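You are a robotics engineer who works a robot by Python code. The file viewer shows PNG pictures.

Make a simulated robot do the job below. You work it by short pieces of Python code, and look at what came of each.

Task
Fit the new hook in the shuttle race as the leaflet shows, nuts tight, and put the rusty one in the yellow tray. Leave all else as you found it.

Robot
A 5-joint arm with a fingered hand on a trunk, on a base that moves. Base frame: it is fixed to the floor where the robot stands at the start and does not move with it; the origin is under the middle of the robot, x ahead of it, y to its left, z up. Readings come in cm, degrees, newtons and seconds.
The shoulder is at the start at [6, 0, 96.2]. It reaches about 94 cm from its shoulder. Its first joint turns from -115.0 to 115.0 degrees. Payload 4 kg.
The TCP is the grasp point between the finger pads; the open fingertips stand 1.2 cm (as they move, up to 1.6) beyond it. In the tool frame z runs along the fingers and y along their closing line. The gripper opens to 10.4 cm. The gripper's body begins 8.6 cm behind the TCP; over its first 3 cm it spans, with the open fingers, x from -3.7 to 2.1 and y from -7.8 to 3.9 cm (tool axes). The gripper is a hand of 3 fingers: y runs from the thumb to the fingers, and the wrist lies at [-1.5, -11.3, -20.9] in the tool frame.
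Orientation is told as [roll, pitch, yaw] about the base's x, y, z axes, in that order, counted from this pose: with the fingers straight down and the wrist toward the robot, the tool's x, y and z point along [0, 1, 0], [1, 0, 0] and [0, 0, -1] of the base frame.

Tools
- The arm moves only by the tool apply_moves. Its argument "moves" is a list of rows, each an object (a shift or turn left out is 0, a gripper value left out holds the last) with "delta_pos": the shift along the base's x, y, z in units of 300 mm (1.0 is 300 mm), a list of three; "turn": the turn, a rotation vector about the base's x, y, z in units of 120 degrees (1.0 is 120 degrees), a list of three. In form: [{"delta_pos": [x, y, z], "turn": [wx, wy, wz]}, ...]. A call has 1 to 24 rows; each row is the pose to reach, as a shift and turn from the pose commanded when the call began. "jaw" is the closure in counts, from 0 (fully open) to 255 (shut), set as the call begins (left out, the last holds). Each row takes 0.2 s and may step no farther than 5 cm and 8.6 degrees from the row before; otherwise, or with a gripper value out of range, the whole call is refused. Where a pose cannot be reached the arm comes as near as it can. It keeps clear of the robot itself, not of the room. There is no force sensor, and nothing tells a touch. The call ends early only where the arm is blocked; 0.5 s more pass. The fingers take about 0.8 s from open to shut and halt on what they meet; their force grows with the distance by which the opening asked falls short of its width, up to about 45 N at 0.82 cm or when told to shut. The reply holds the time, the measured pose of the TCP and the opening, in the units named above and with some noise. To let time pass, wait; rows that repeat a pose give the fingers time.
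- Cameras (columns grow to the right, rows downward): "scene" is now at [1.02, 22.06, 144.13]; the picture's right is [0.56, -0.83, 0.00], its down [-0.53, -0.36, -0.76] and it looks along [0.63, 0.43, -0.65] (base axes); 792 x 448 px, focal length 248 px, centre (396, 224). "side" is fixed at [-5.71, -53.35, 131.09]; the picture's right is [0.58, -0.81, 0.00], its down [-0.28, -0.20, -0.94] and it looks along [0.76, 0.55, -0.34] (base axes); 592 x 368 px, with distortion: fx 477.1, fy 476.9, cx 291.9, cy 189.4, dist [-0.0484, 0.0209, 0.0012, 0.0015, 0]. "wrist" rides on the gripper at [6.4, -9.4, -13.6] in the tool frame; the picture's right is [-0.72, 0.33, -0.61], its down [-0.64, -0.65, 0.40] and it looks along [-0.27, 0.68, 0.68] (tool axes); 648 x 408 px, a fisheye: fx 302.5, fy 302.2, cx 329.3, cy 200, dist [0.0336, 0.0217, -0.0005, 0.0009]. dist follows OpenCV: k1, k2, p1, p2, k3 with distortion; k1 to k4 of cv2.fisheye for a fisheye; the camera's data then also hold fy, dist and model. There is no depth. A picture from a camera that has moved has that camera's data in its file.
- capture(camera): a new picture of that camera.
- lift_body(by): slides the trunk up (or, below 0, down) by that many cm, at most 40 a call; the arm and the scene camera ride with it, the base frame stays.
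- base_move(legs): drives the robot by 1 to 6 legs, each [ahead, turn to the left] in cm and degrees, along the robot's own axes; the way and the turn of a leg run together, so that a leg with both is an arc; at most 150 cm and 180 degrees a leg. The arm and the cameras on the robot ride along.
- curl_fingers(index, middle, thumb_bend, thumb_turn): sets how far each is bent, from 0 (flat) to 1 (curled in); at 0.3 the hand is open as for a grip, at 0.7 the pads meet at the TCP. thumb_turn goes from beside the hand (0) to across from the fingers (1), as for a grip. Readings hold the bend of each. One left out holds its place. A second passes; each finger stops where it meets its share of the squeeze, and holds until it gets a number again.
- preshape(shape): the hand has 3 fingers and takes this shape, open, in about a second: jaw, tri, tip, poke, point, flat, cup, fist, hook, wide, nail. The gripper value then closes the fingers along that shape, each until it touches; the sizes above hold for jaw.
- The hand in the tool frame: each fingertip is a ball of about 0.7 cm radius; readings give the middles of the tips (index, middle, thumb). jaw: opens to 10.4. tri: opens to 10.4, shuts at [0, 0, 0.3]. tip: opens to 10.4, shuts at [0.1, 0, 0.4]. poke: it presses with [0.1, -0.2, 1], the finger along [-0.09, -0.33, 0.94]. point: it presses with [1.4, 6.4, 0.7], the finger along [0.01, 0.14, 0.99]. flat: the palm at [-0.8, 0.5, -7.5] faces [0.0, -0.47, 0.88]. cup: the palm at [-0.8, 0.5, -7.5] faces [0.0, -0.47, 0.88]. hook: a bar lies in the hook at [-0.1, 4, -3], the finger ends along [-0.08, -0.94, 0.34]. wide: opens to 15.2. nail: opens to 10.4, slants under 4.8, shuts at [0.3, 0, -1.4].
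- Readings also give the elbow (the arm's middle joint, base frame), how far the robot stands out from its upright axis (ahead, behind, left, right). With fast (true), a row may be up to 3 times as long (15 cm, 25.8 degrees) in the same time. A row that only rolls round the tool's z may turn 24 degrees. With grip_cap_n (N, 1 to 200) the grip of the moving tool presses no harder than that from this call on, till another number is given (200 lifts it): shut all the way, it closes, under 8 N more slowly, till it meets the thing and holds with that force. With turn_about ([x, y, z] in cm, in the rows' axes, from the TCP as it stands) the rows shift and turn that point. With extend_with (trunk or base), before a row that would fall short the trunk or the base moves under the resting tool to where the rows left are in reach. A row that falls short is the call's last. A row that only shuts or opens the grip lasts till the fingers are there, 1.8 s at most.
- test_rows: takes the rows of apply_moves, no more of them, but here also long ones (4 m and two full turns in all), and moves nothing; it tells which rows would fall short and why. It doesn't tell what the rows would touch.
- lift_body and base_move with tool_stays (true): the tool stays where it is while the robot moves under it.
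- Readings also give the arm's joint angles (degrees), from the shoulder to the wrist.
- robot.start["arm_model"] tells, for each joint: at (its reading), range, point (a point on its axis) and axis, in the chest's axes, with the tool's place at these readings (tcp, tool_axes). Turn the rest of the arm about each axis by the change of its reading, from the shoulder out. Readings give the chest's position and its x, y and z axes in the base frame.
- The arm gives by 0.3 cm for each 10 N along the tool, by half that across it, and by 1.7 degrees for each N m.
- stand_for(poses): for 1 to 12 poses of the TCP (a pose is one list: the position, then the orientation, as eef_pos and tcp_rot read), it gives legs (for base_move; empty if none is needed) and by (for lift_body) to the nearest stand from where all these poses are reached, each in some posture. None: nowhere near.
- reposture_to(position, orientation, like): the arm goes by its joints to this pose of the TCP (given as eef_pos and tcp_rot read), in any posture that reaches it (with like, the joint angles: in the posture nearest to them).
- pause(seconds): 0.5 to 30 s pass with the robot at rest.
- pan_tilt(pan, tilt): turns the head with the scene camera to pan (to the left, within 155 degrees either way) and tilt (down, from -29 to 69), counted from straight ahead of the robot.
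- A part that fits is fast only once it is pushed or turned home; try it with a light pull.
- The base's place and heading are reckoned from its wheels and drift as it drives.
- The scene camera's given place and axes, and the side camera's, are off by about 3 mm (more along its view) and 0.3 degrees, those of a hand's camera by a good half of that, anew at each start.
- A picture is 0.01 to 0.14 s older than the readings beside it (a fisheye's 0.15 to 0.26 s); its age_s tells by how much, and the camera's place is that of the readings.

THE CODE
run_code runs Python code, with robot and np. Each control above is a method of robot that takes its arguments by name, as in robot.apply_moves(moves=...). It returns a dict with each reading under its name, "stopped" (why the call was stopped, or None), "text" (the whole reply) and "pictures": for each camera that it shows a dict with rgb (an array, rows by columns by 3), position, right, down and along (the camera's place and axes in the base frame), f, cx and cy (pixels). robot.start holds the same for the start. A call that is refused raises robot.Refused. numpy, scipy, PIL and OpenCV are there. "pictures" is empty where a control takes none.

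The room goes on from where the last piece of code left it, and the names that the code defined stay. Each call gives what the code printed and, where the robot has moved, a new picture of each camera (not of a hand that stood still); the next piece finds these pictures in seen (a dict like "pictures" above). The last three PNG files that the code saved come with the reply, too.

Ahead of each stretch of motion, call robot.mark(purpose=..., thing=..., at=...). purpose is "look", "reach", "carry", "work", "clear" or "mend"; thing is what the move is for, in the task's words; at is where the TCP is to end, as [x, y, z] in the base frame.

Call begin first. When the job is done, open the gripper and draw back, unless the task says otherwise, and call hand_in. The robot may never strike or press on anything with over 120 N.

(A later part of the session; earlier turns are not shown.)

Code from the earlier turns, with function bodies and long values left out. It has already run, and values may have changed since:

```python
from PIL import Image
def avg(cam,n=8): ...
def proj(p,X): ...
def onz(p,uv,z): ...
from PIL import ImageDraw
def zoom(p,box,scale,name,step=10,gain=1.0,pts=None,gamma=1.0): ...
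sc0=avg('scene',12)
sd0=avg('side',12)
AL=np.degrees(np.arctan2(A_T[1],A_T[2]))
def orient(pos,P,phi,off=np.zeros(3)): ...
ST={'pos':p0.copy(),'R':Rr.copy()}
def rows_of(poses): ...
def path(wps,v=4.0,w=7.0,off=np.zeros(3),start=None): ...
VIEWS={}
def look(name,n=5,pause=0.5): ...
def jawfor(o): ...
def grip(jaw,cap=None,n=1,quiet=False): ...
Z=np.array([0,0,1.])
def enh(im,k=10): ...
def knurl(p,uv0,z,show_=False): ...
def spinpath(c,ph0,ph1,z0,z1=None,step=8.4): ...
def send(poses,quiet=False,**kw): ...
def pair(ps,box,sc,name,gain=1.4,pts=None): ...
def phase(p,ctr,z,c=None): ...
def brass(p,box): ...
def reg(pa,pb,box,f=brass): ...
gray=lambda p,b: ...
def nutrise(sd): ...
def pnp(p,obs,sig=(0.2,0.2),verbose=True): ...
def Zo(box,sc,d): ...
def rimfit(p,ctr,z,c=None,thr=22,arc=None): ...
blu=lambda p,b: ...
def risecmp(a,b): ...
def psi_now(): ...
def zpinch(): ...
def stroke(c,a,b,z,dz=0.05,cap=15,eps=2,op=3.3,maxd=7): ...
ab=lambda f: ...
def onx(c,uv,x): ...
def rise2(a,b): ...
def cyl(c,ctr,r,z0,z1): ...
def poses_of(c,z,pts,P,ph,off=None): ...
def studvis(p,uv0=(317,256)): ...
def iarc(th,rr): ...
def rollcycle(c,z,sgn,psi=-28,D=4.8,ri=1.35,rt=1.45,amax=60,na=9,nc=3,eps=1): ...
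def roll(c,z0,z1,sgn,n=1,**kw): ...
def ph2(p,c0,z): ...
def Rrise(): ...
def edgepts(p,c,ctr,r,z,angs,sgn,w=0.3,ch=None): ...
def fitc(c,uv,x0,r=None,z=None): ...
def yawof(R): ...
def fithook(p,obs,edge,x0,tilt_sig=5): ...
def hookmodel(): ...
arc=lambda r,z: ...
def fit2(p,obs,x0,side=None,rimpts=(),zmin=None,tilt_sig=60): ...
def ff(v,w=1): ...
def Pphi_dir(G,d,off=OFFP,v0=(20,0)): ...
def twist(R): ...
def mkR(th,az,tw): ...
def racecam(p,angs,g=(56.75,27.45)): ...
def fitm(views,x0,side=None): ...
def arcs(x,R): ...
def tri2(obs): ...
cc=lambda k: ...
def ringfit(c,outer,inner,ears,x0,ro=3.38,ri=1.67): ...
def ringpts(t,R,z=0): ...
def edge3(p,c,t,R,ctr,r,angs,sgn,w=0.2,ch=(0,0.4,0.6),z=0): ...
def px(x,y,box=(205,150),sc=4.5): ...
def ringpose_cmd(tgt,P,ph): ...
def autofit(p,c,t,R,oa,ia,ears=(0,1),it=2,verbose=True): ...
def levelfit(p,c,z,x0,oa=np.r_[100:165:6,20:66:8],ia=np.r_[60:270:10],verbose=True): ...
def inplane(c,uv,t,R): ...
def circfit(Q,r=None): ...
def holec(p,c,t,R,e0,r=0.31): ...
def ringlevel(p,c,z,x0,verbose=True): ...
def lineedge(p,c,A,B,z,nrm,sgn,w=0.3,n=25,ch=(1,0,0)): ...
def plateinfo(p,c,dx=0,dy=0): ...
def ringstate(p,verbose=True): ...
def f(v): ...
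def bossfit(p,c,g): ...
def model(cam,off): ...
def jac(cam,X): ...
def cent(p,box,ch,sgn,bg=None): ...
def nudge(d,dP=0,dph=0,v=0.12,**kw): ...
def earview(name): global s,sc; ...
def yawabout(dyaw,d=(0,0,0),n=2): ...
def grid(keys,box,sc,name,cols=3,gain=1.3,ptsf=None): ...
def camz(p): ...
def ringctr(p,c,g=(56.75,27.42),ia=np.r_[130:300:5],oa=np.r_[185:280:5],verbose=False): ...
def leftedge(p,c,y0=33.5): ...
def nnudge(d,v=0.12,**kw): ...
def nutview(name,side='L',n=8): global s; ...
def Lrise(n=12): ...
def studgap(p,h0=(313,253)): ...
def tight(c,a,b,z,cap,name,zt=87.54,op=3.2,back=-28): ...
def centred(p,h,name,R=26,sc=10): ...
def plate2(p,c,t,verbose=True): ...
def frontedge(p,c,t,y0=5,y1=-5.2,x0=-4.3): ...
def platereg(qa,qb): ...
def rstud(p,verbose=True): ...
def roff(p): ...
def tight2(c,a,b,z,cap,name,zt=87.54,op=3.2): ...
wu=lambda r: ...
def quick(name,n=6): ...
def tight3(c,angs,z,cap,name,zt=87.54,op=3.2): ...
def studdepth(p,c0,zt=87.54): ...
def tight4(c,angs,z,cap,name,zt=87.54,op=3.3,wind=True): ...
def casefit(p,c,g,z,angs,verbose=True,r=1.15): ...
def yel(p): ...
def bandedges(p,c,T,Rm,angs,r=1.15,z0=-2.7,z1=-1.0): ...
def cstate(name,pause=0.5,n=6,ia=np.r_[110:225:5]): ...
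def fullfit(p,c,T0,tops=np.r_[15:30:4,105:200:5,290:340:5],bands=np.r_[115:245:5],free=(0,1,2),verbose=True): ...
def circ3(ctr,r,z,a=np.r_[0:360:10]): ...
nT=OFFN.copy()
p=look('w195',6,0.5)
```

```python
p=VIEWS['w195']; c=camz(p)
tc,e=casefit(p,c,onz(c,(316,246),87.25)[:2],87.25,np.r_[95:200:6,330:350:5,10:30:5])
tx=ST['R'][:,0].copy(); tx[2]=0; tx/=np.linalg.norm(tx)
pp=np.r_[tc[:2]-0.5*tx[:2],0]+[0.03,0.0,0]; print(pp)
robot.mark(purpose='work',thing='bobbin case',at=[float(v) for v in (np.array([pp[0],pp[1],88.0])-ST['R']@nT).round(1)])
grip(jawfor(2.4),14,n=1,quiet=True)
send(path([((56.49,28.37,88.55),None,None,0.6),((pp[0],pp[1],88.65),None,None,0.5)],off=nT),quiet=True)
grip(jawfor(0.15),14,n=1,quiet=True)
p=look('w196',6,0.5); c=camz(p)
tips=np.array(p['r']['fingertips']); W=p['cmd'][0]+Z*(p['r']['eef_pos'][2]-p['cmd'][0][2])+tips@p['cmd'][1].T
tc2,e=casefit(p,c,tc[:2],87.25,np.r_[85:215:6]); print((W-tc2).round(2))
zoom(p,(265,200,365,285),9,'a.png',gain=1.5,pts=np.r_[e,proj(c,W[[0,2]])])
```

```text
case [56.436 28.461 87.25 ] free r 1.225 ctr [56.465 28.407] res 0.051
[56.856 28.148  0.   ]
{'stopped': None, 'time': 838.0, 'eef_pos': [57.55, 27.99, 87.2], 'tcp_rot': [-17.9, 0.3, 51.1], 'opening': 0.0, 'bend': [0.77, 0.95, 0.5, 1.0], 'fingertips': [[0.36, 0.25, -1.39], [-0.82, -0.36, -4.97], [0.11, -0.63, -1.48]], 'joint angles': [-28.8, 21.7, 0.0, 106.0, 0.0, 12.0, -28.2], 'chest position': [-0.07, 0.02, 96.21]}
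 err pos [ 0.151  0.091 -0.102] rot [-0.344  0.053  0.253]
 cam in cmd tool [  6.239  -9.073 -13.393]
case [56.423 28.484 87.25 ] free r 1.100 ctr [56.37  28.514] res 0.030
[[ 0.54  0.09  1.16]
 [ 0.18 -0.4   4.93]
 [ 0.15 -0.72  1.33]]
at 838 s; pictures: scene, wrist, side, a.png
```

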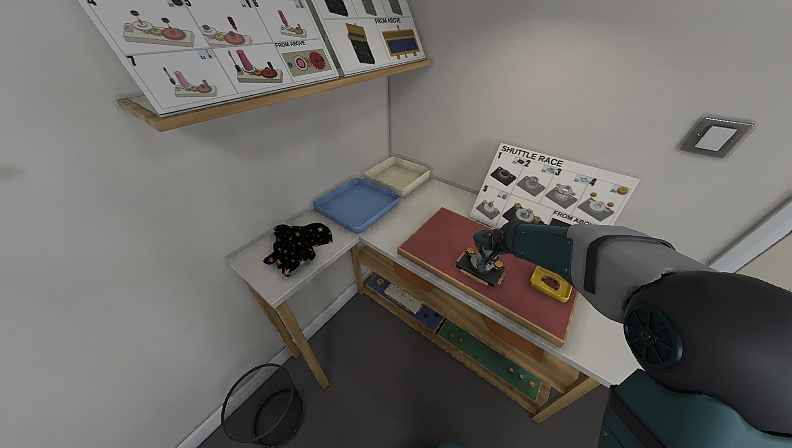

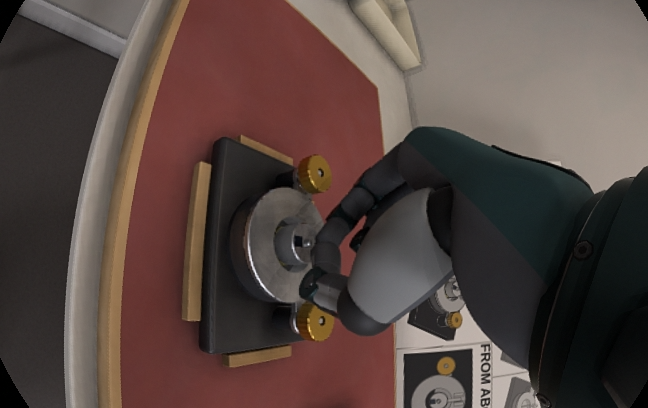

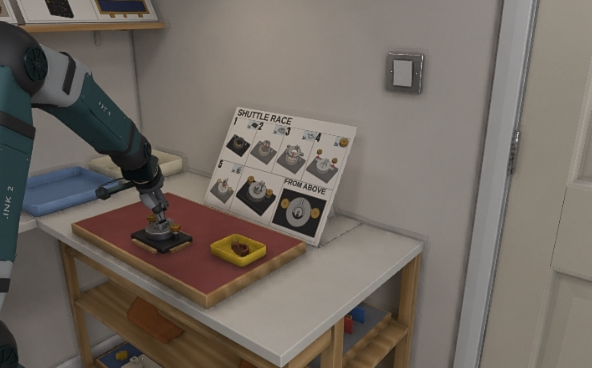

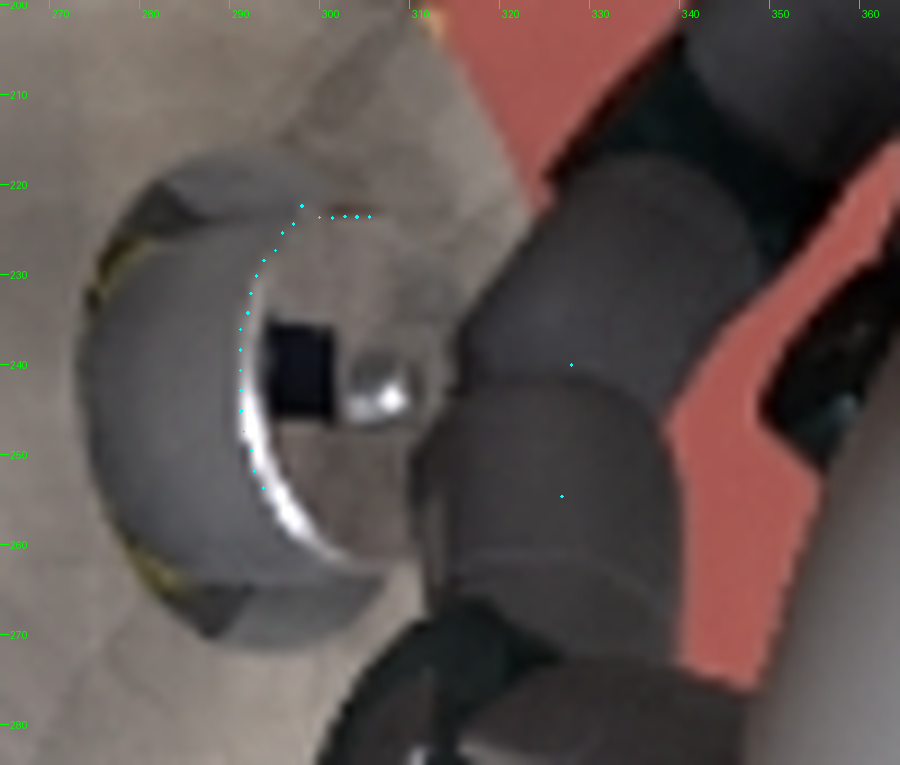

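```python
px,py=pp[0]+0.16,pp[1]-0.01
send(path([((px,py,88.3),None,None,0.2),((px,py,87.6),None,None,0.18)],off=nT))
pa=quick('w197',5)
ez=ST['r']['eef_pos'][2]-ST['pos'][2]; print('ball z',87.6+ez)
if 87.85<87.6+ez<88.25:
    z2=87.6+ez-0.95
    send(path([((px,py,z2),None,None,0.16),((px,py,z2),None,None),((px,py,z2),None,None)],off=nT))
    print('ball z',z2+ST['r']['eef_pos'][2]-ST['pos'][2])
pb=quick('w198',5)
pair([pa,pb],(265,205,360,290),8,'a.png',gain=1.5)
```

```text
{'stopped': None, 'time': 839.5, 'eef_pos': [57.69, 28.01, 86.88], 'tcp_rot': [-17.9, -0.2, 50.9], 'opening': 0.0, 'bend': [0.77, 1.0, 0.5, 1.0], 'fingertips': [[0.42, 0.29, -1.49], [-0.74, -0.32, -5.91], [0.11, -0.63, -1.48]], 'joint angles': [-28.8, 22.4, 0.0, 106.1, 0.0, 10.8, -28.1], 'chest position': [-0.13, -0.04, 96.23]}
 err pos [0.132 0.122 0.628] rot [ 0.044 -0.262  0.137]
ball z 88.2280741084083
{'stopped': None, 'time': 840.6, 'eef_pos': [57.76, 28.11, 86.8], 'tcp_rot': [-17.8, -0.6, 50.7], 'opening': 0.0, 'bend': [0.77, 1.0, 0.5, 1.0], 'fingertips': [[0.42, 0.29, -1.49], [-0.74, -0.32, -5.91], [0.19, -0.74, -1.46]], 'joint angles': [-28.9, 22.4, 0.0, 106.3, 0.0, 10.3, -27.8], 'chest position': [-0.14, -0.01, 96.15]}
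 err pos [0.202 0.222 0.87 ] rot [ 0.417 -0.438 -0.063]
ball z 88.1480741084083
at 841 s; pictures: scene, wrist, side, _t.png, a.png
```

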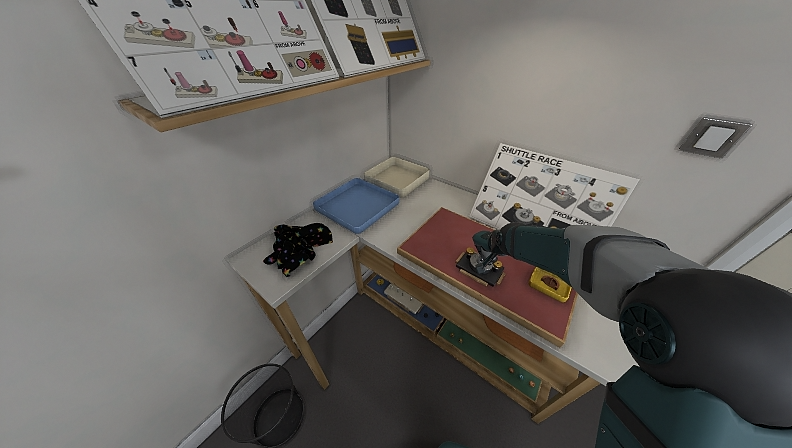

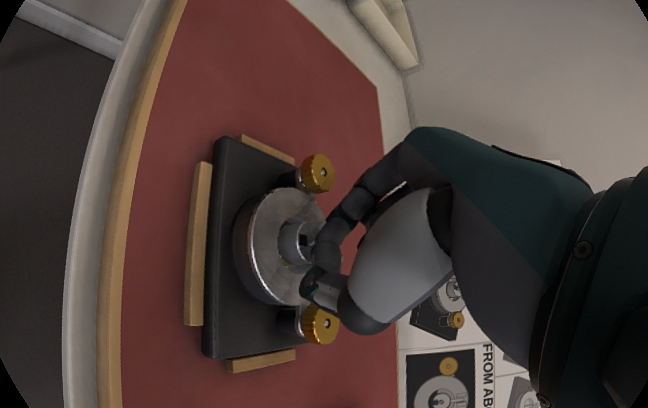

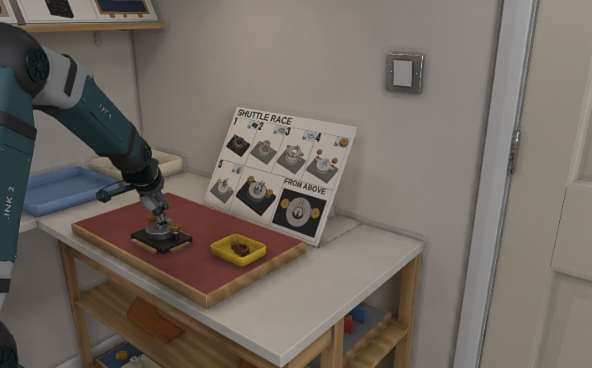

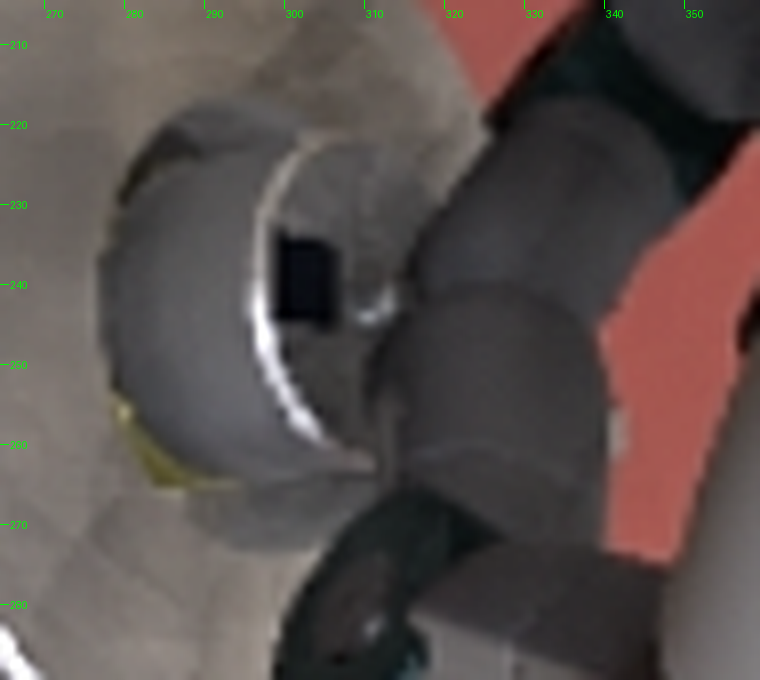

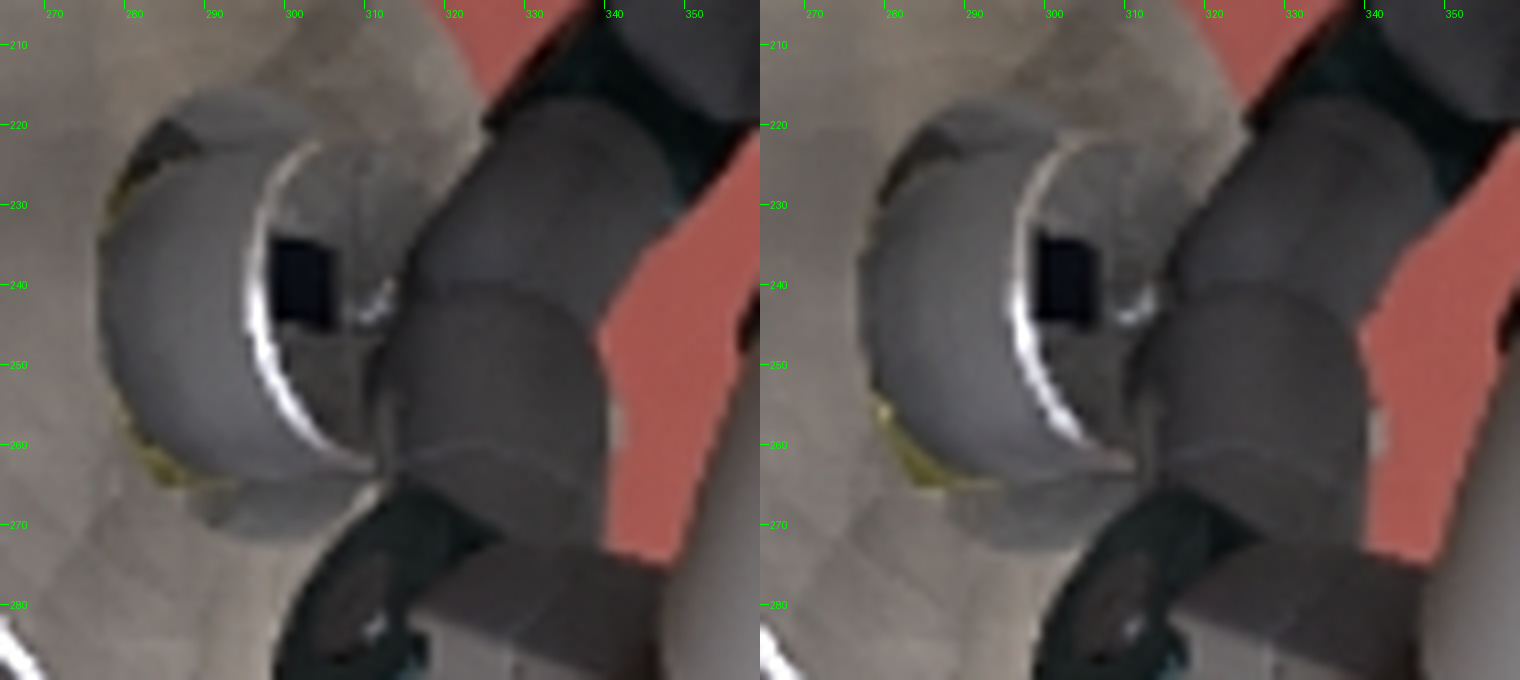

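```python
robot.mark(purpose='clear',thing='bobbin case',at=[float(v) for v in (np.array([56.5,28.45,89.3])-ST['R']@nT).round(1)])
send(path([((px,py,88.5),None,None,0.45)],off=nT),quiet=True)
send(path([((56.6,28.4,89.3),None,None,0.4)],off=nT),jaw=jawfor(3.5),quiet=True)
p=look('w199',10,0.6)
ims=[]
for k,(u,v) in [('w3',None and 0 or (0,0)),('w4',(311,259)),('w5',(312,260)),('w8',(330,248)),('w9',(332,247)),('w10',(331,244)),('w184',(323,240)),('w188',(312,247)),('w190',(330,246)),('w199',(0,0))]:
    q=VIEWS[k]
    if u==0:
        X=[56.77,27.47,87.25] if k=='w3' else [56.42,28.5,87.25]
        u,v=proj(camz(q),np.array(X)).round().astype(int)+[1,0]
    zoom(q,(u-18,v-14,u+14,v+14),11,'/tmp/_t.png',gain=1.6,step=0); im=Image.open('/tmp/_t.png'); ImageDraw.Draw(im).text((5,5),k,fill=(255,255,0)); ims.append(np.array(im))
Image.fromarray(np.vstack([np.hstack(ims[:5]),np.hstack(ims[5:])])).save('a.png')
zoom(p,(250,205,350,290),10,'b.png',gain=1.5)
```

```text
{'stopped': None, 'time': 844.1, 'eef_pos': [57.23, 28.06, 87.89], 'tcp_rot': [-17.5, -0.1, 51.1], 'opening': 3.56, 'bend': [0.68, 0.93, 0.48, 1.0], 'fingertips': [[0.14, 2.52, -1.35], [-0.88, -0.44, -4.65], [0.21, -2.49, -1.59]], 'joint angles': [-29.1, 20.8, 0.0, 106.0, 0.0, 12.8, -27.8], 'chest position': [-0.0, 0.03, 96.23]}
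 err pos [ 0.086 -0.095 -0.062] rot [ 0.219  0.112 -0.086]
 cam in cmd tool [  6.249  -9.151 -13.491]
at 844 s; pictures: scene, wrist, side, _t.png, a.png, b.png
```

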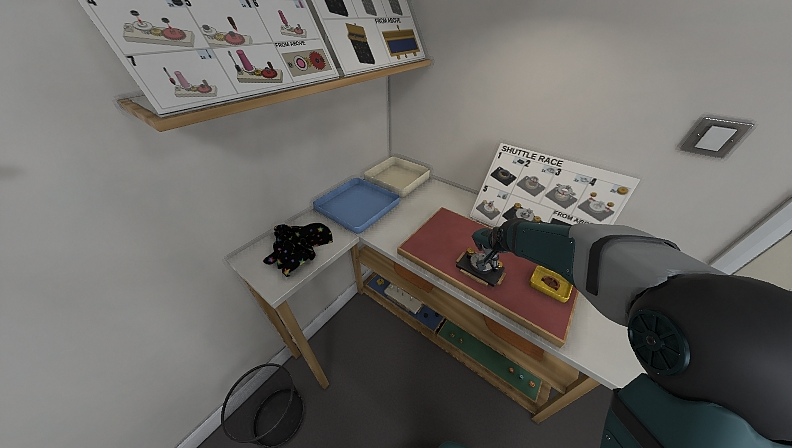

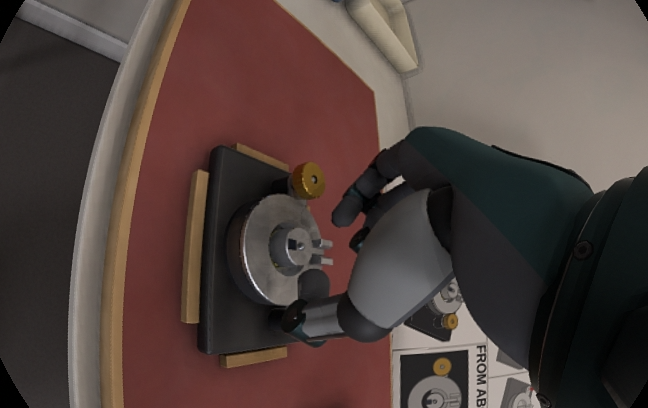

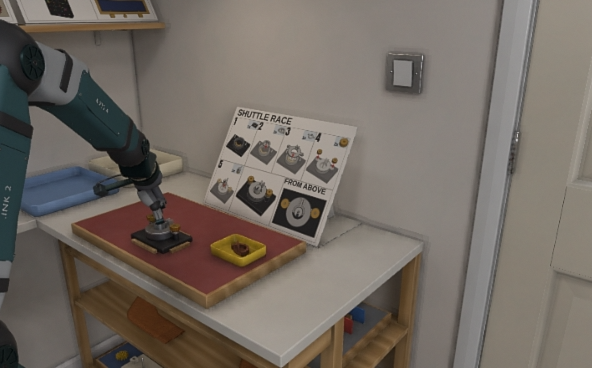

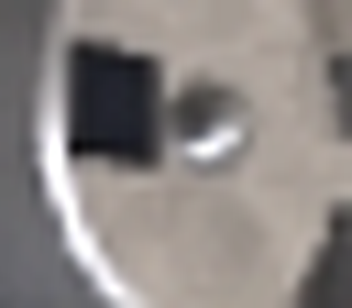

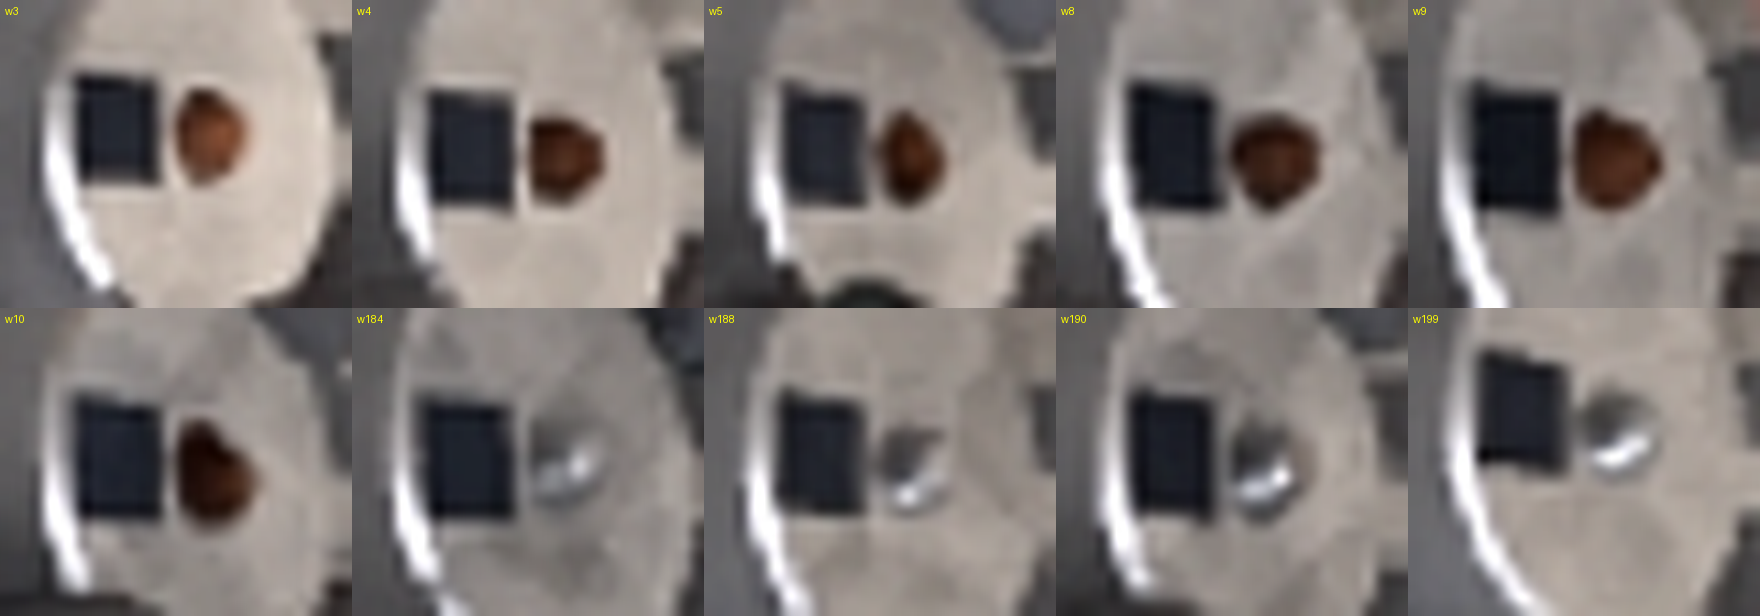

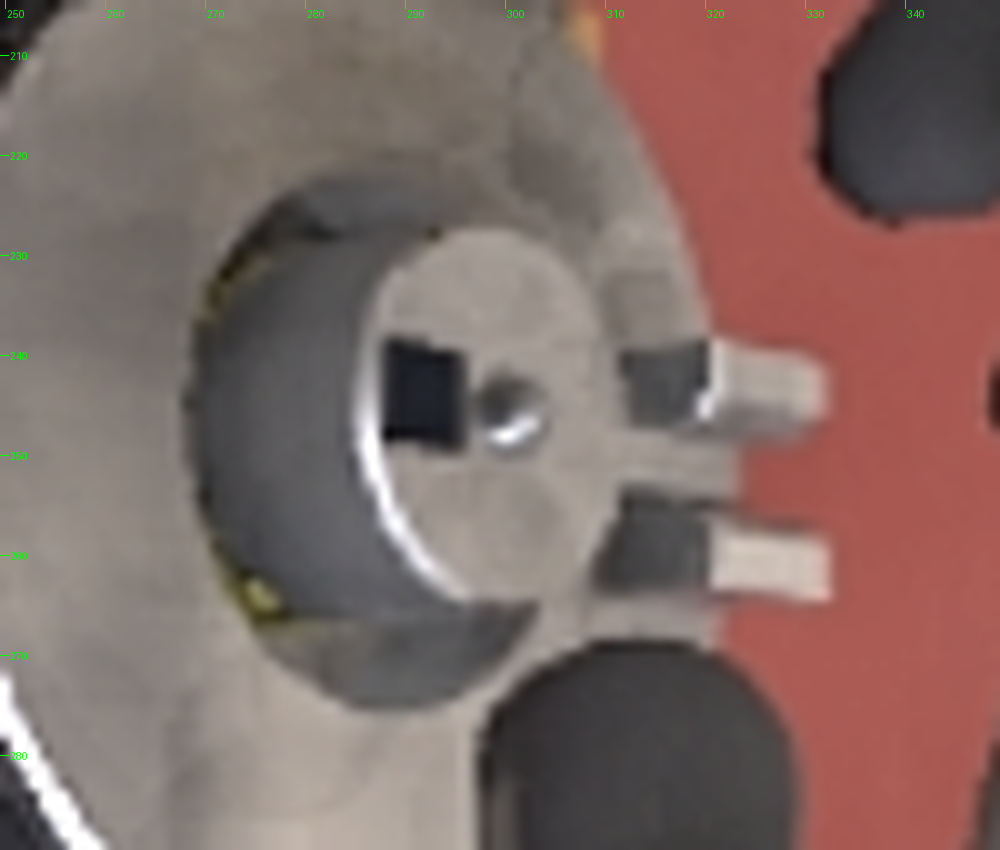

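```python
end=np.array([49.,14.,101.])
robot.mark(purpose='clear',thing='bobbin case',at=[float(v) for v in (end-orient(end,AL,0,nT)[0]@nT).round(1)])
send(path([((56.5,28.3,92.0),None,None,1.4)],off=nT),quiet=True)
ps=path([((55.3,26.3,95.5),ST['P']-0.5,ST['phi']+5,2.2),(end,AL,0,3.2)],off=nT)
print(robot.test_rows(moves=rows_of(ps))['text'][:60])
send(ps,jaw=0,quiet=True)
p=look('w200',8,0.6)
sE=avg('scene',12); dE=avg('side',12)
Image.fromarray(p['rgb']).resize((1296,816),Image.LANCZOS).save('a.png')
pair([sc0,sE],(385,190,600,360),4,'b.png',gain=1.3)
pair([sd0,dE],(60,170,320,320),3.5,'c.png',gain=1.3)
```

```text
every row is in reach
fingertips at the last pose, as now be
{'stopped': None, 'time': 847.3, 'eef_pos': [49.46, 13.95, 99.47], 'tcp_rot': [-0.1, -0.1, 15.9], 'opening': 10.3, 'bend': [0.3, 0.93, 0.3, 0.97], 'fingertips': [[0.04, 5.82, 0.2], [-0.88, -0.44, -4.65], [0.0, -5.96, 0.27]], 'joint angles': [-15.9, -6.3, 0.0, 118.7, 0.0, 30.6, -0.1], 'chest position': [-0.0, 0.03, 96.23]}
 err pos [ 0.277  0.043 -0.07 ] rot [-0.069 -0.124 -0.141]
 cam in cmd tool [  6.423  -9.082 -13.44 ]
at 847 s; pictures: scene, wrist, side, b.png, _t.png, c.png
```

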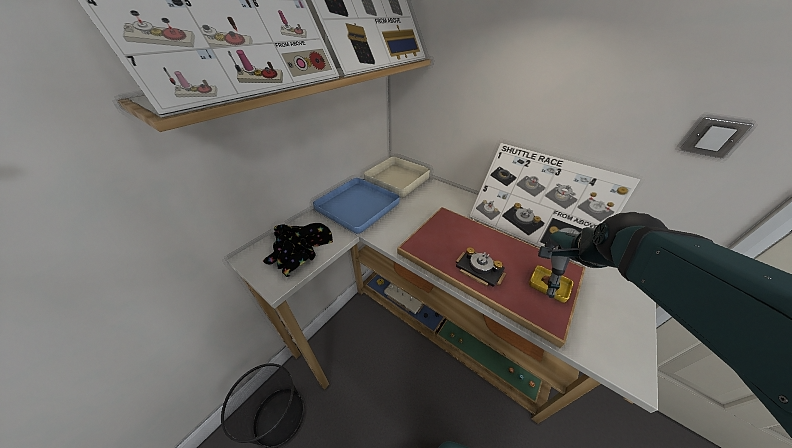

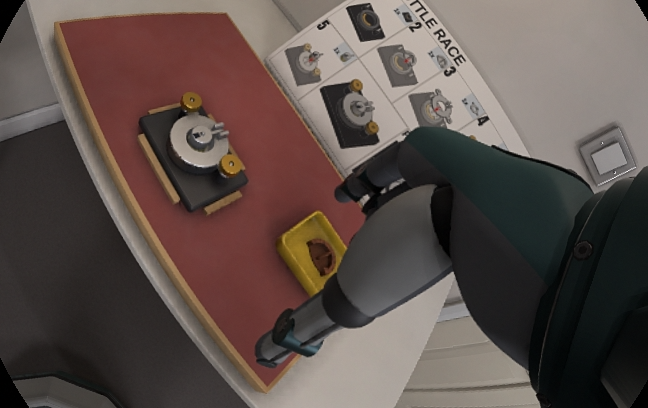

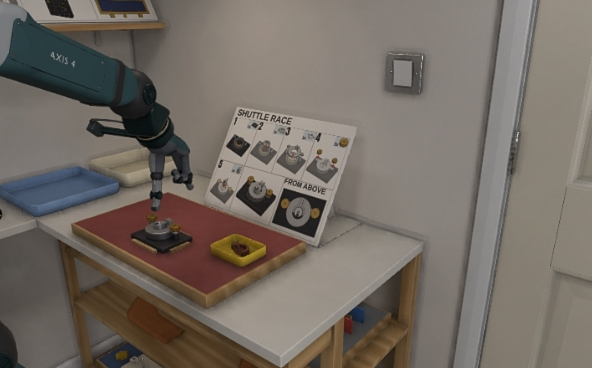

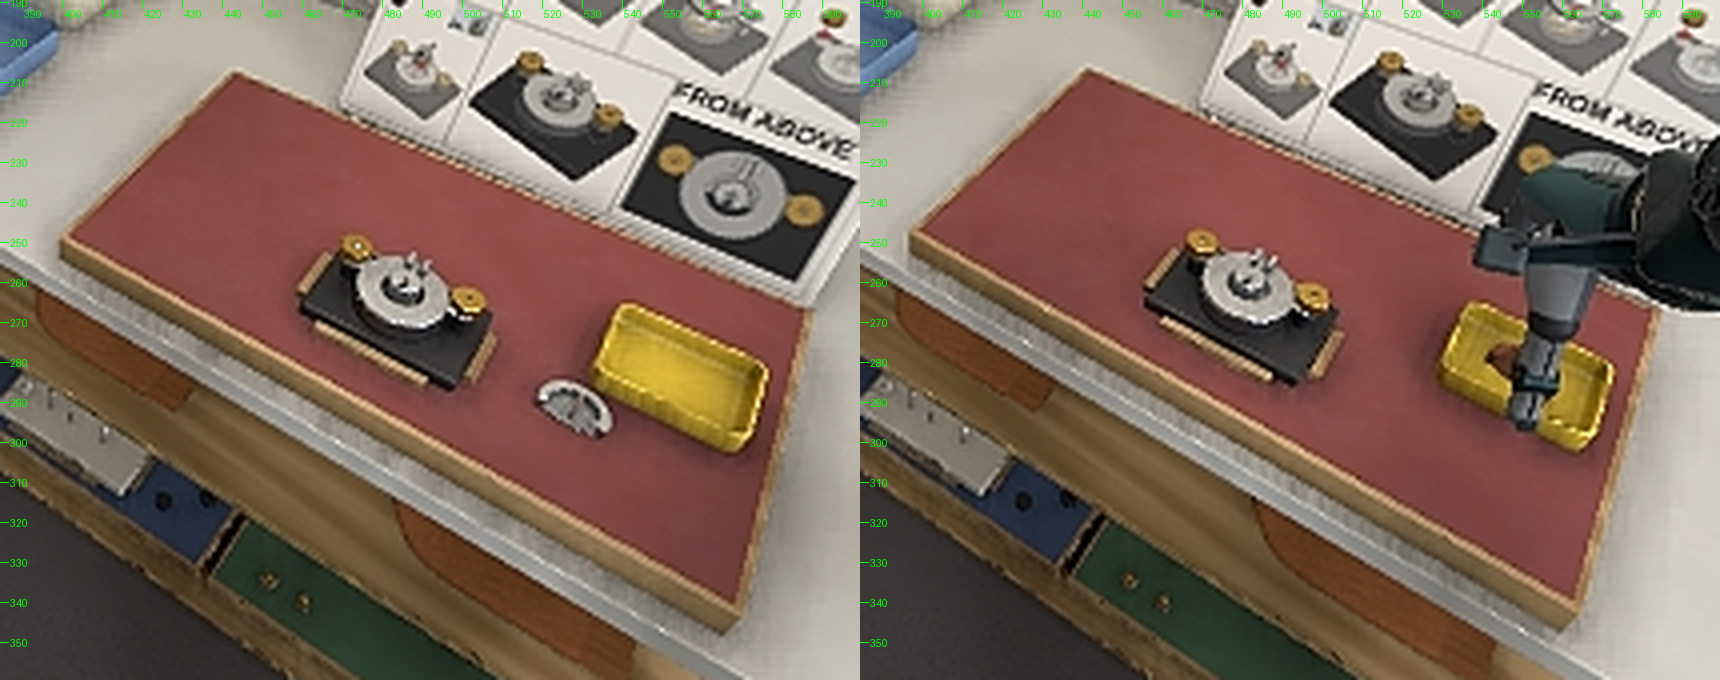

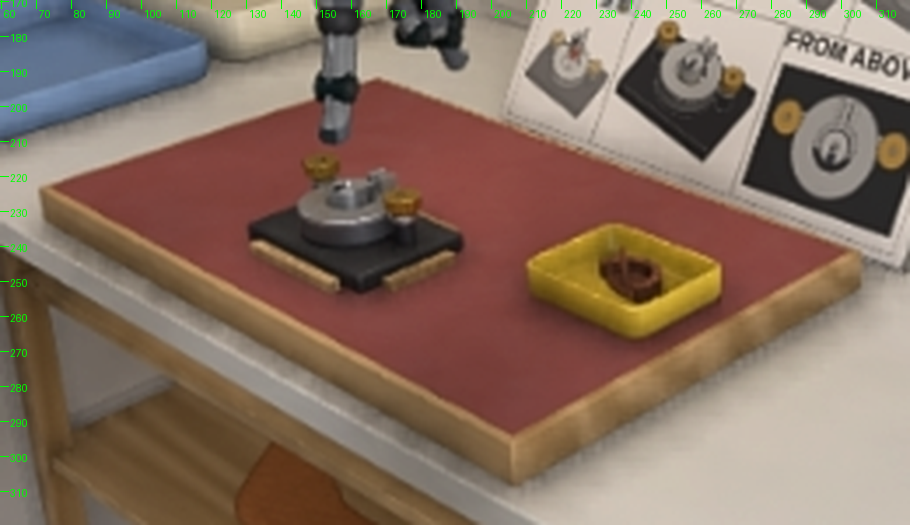

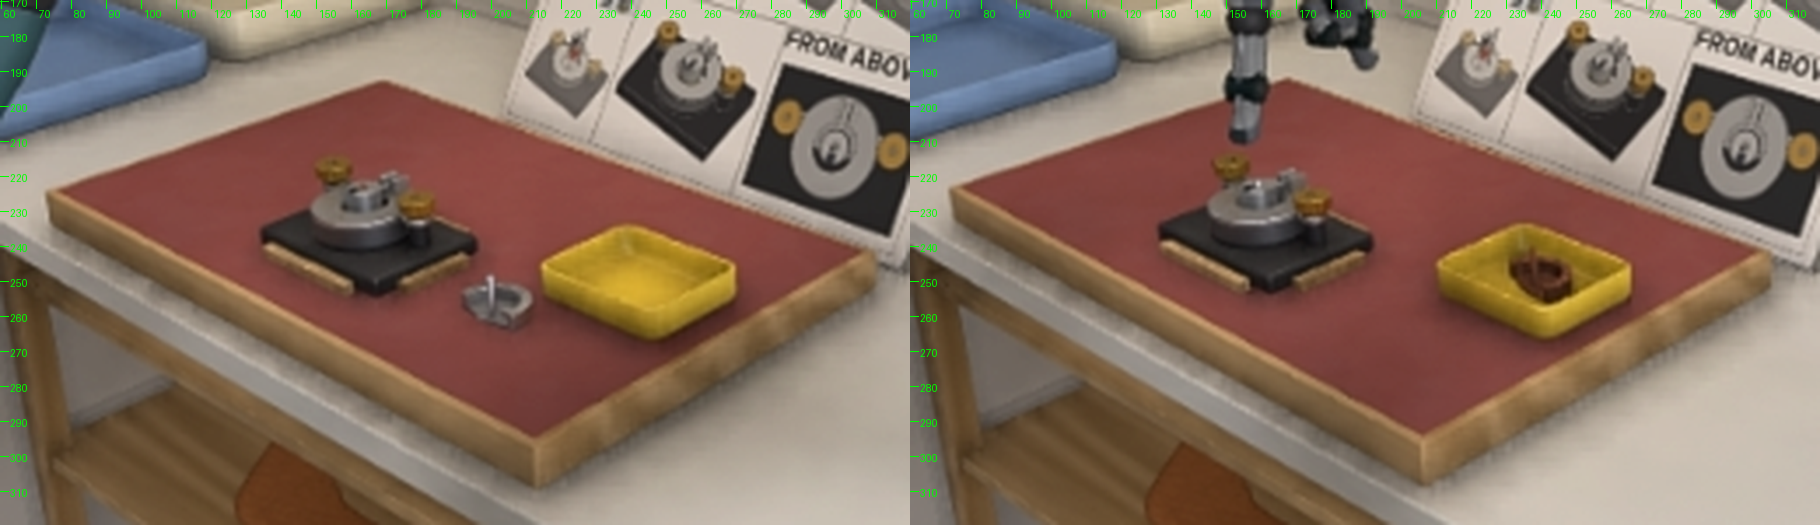

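```python
ims=[]
for im_,box in((sd0,(143,208,193,246)),(dE,(140,207,190,245))):
    zoom(im_,box,17,'/tmp/_t.png',gain=1.4,step=5); ims.append(np.array(Image.open('/tmp/_t.png')))
Image.fromarray(np.hstack(ims)).save('a.png')
zoom(VIEWS['w200'],(130,80,260,220),7,'b.png',gain=1.3,step=0)
```

```text
at 847 s; pictures: _t.png, a.png, b.png
```

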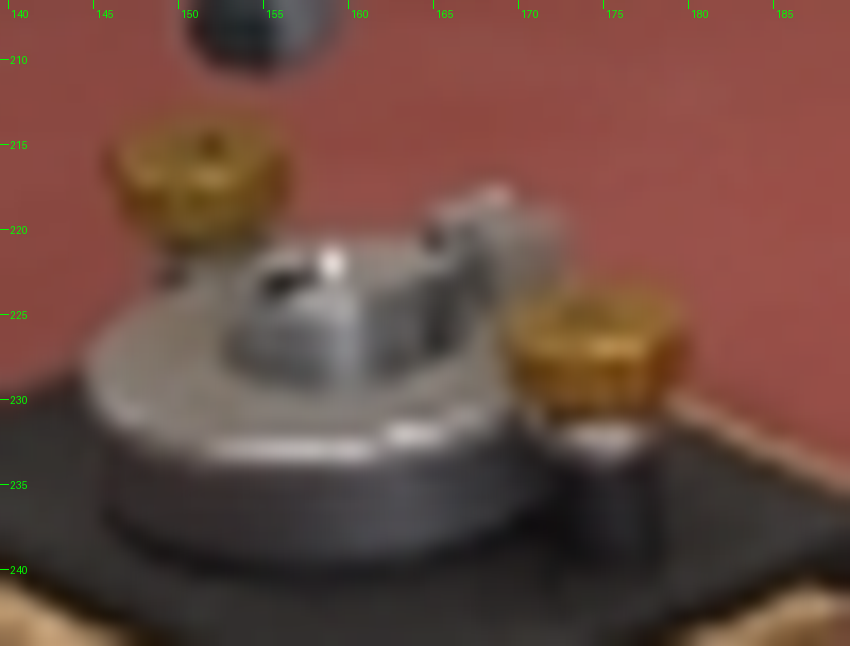

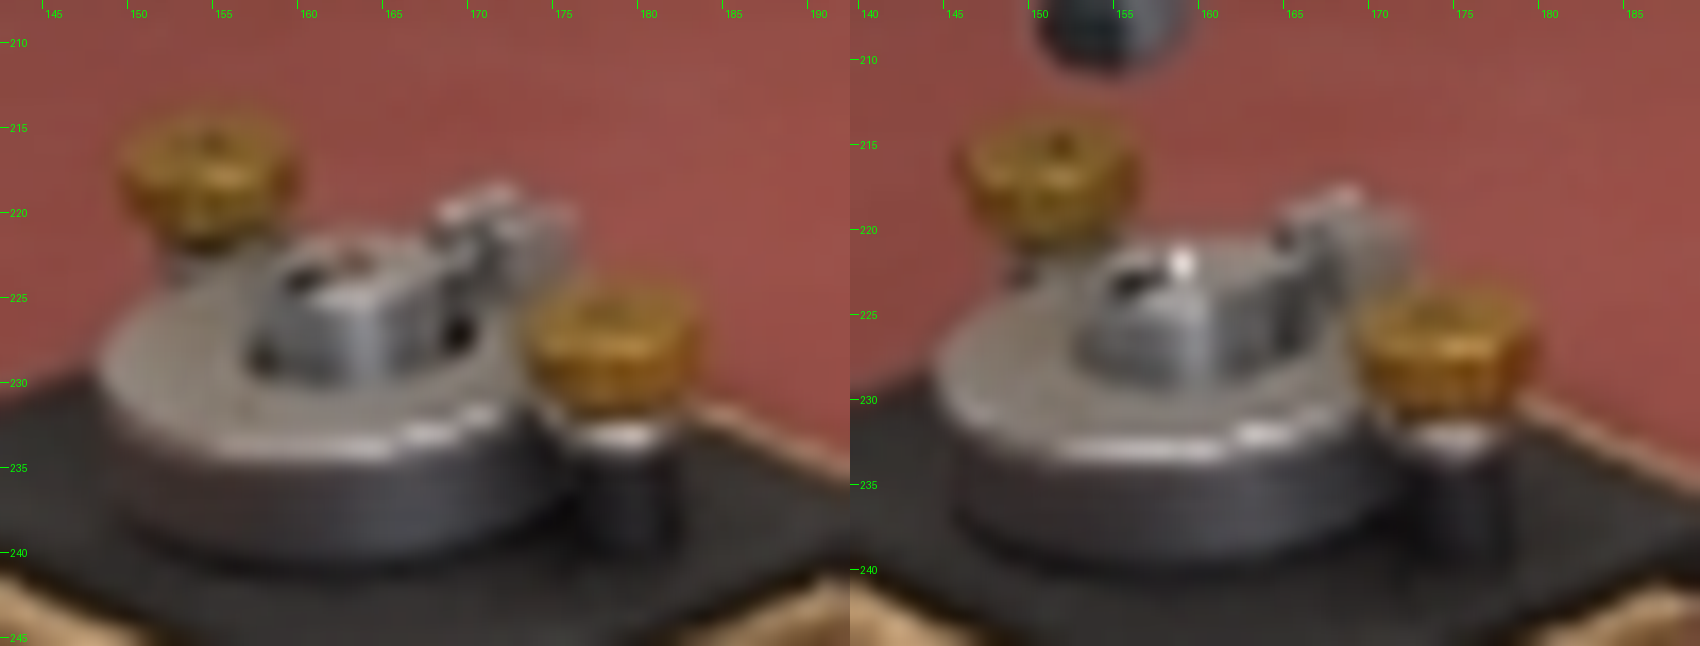

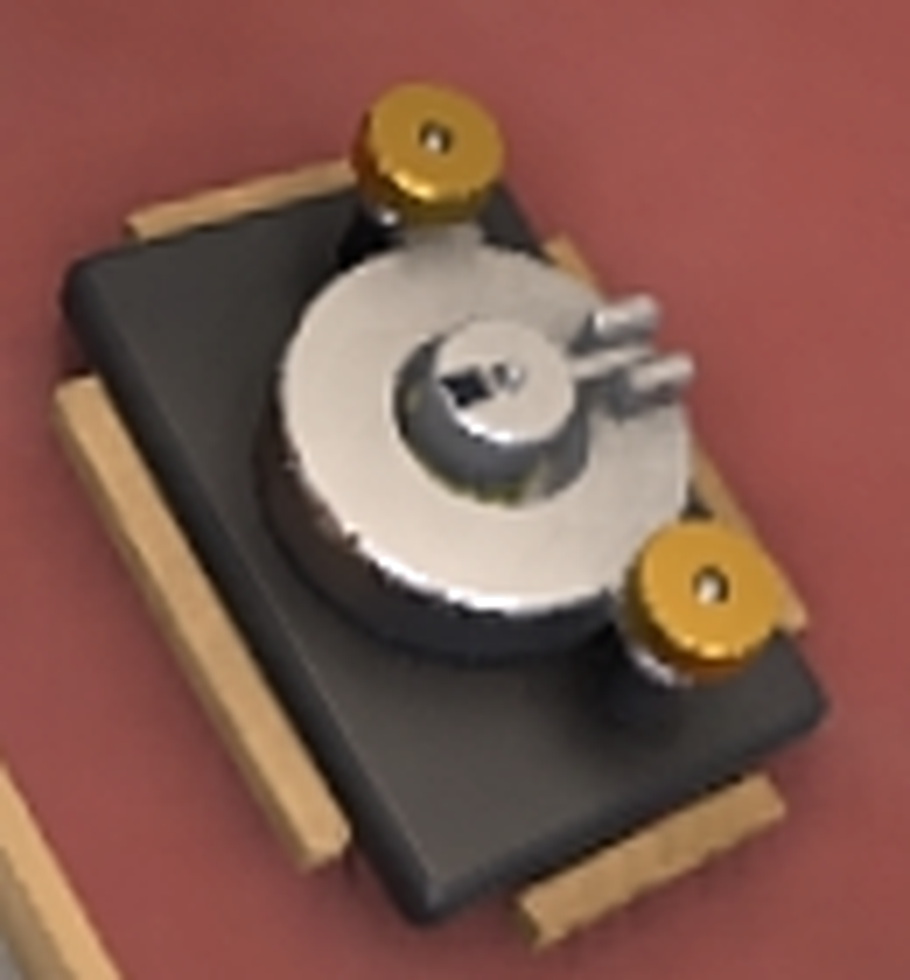

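Request:
hand_in()

```text
Handed in.
```

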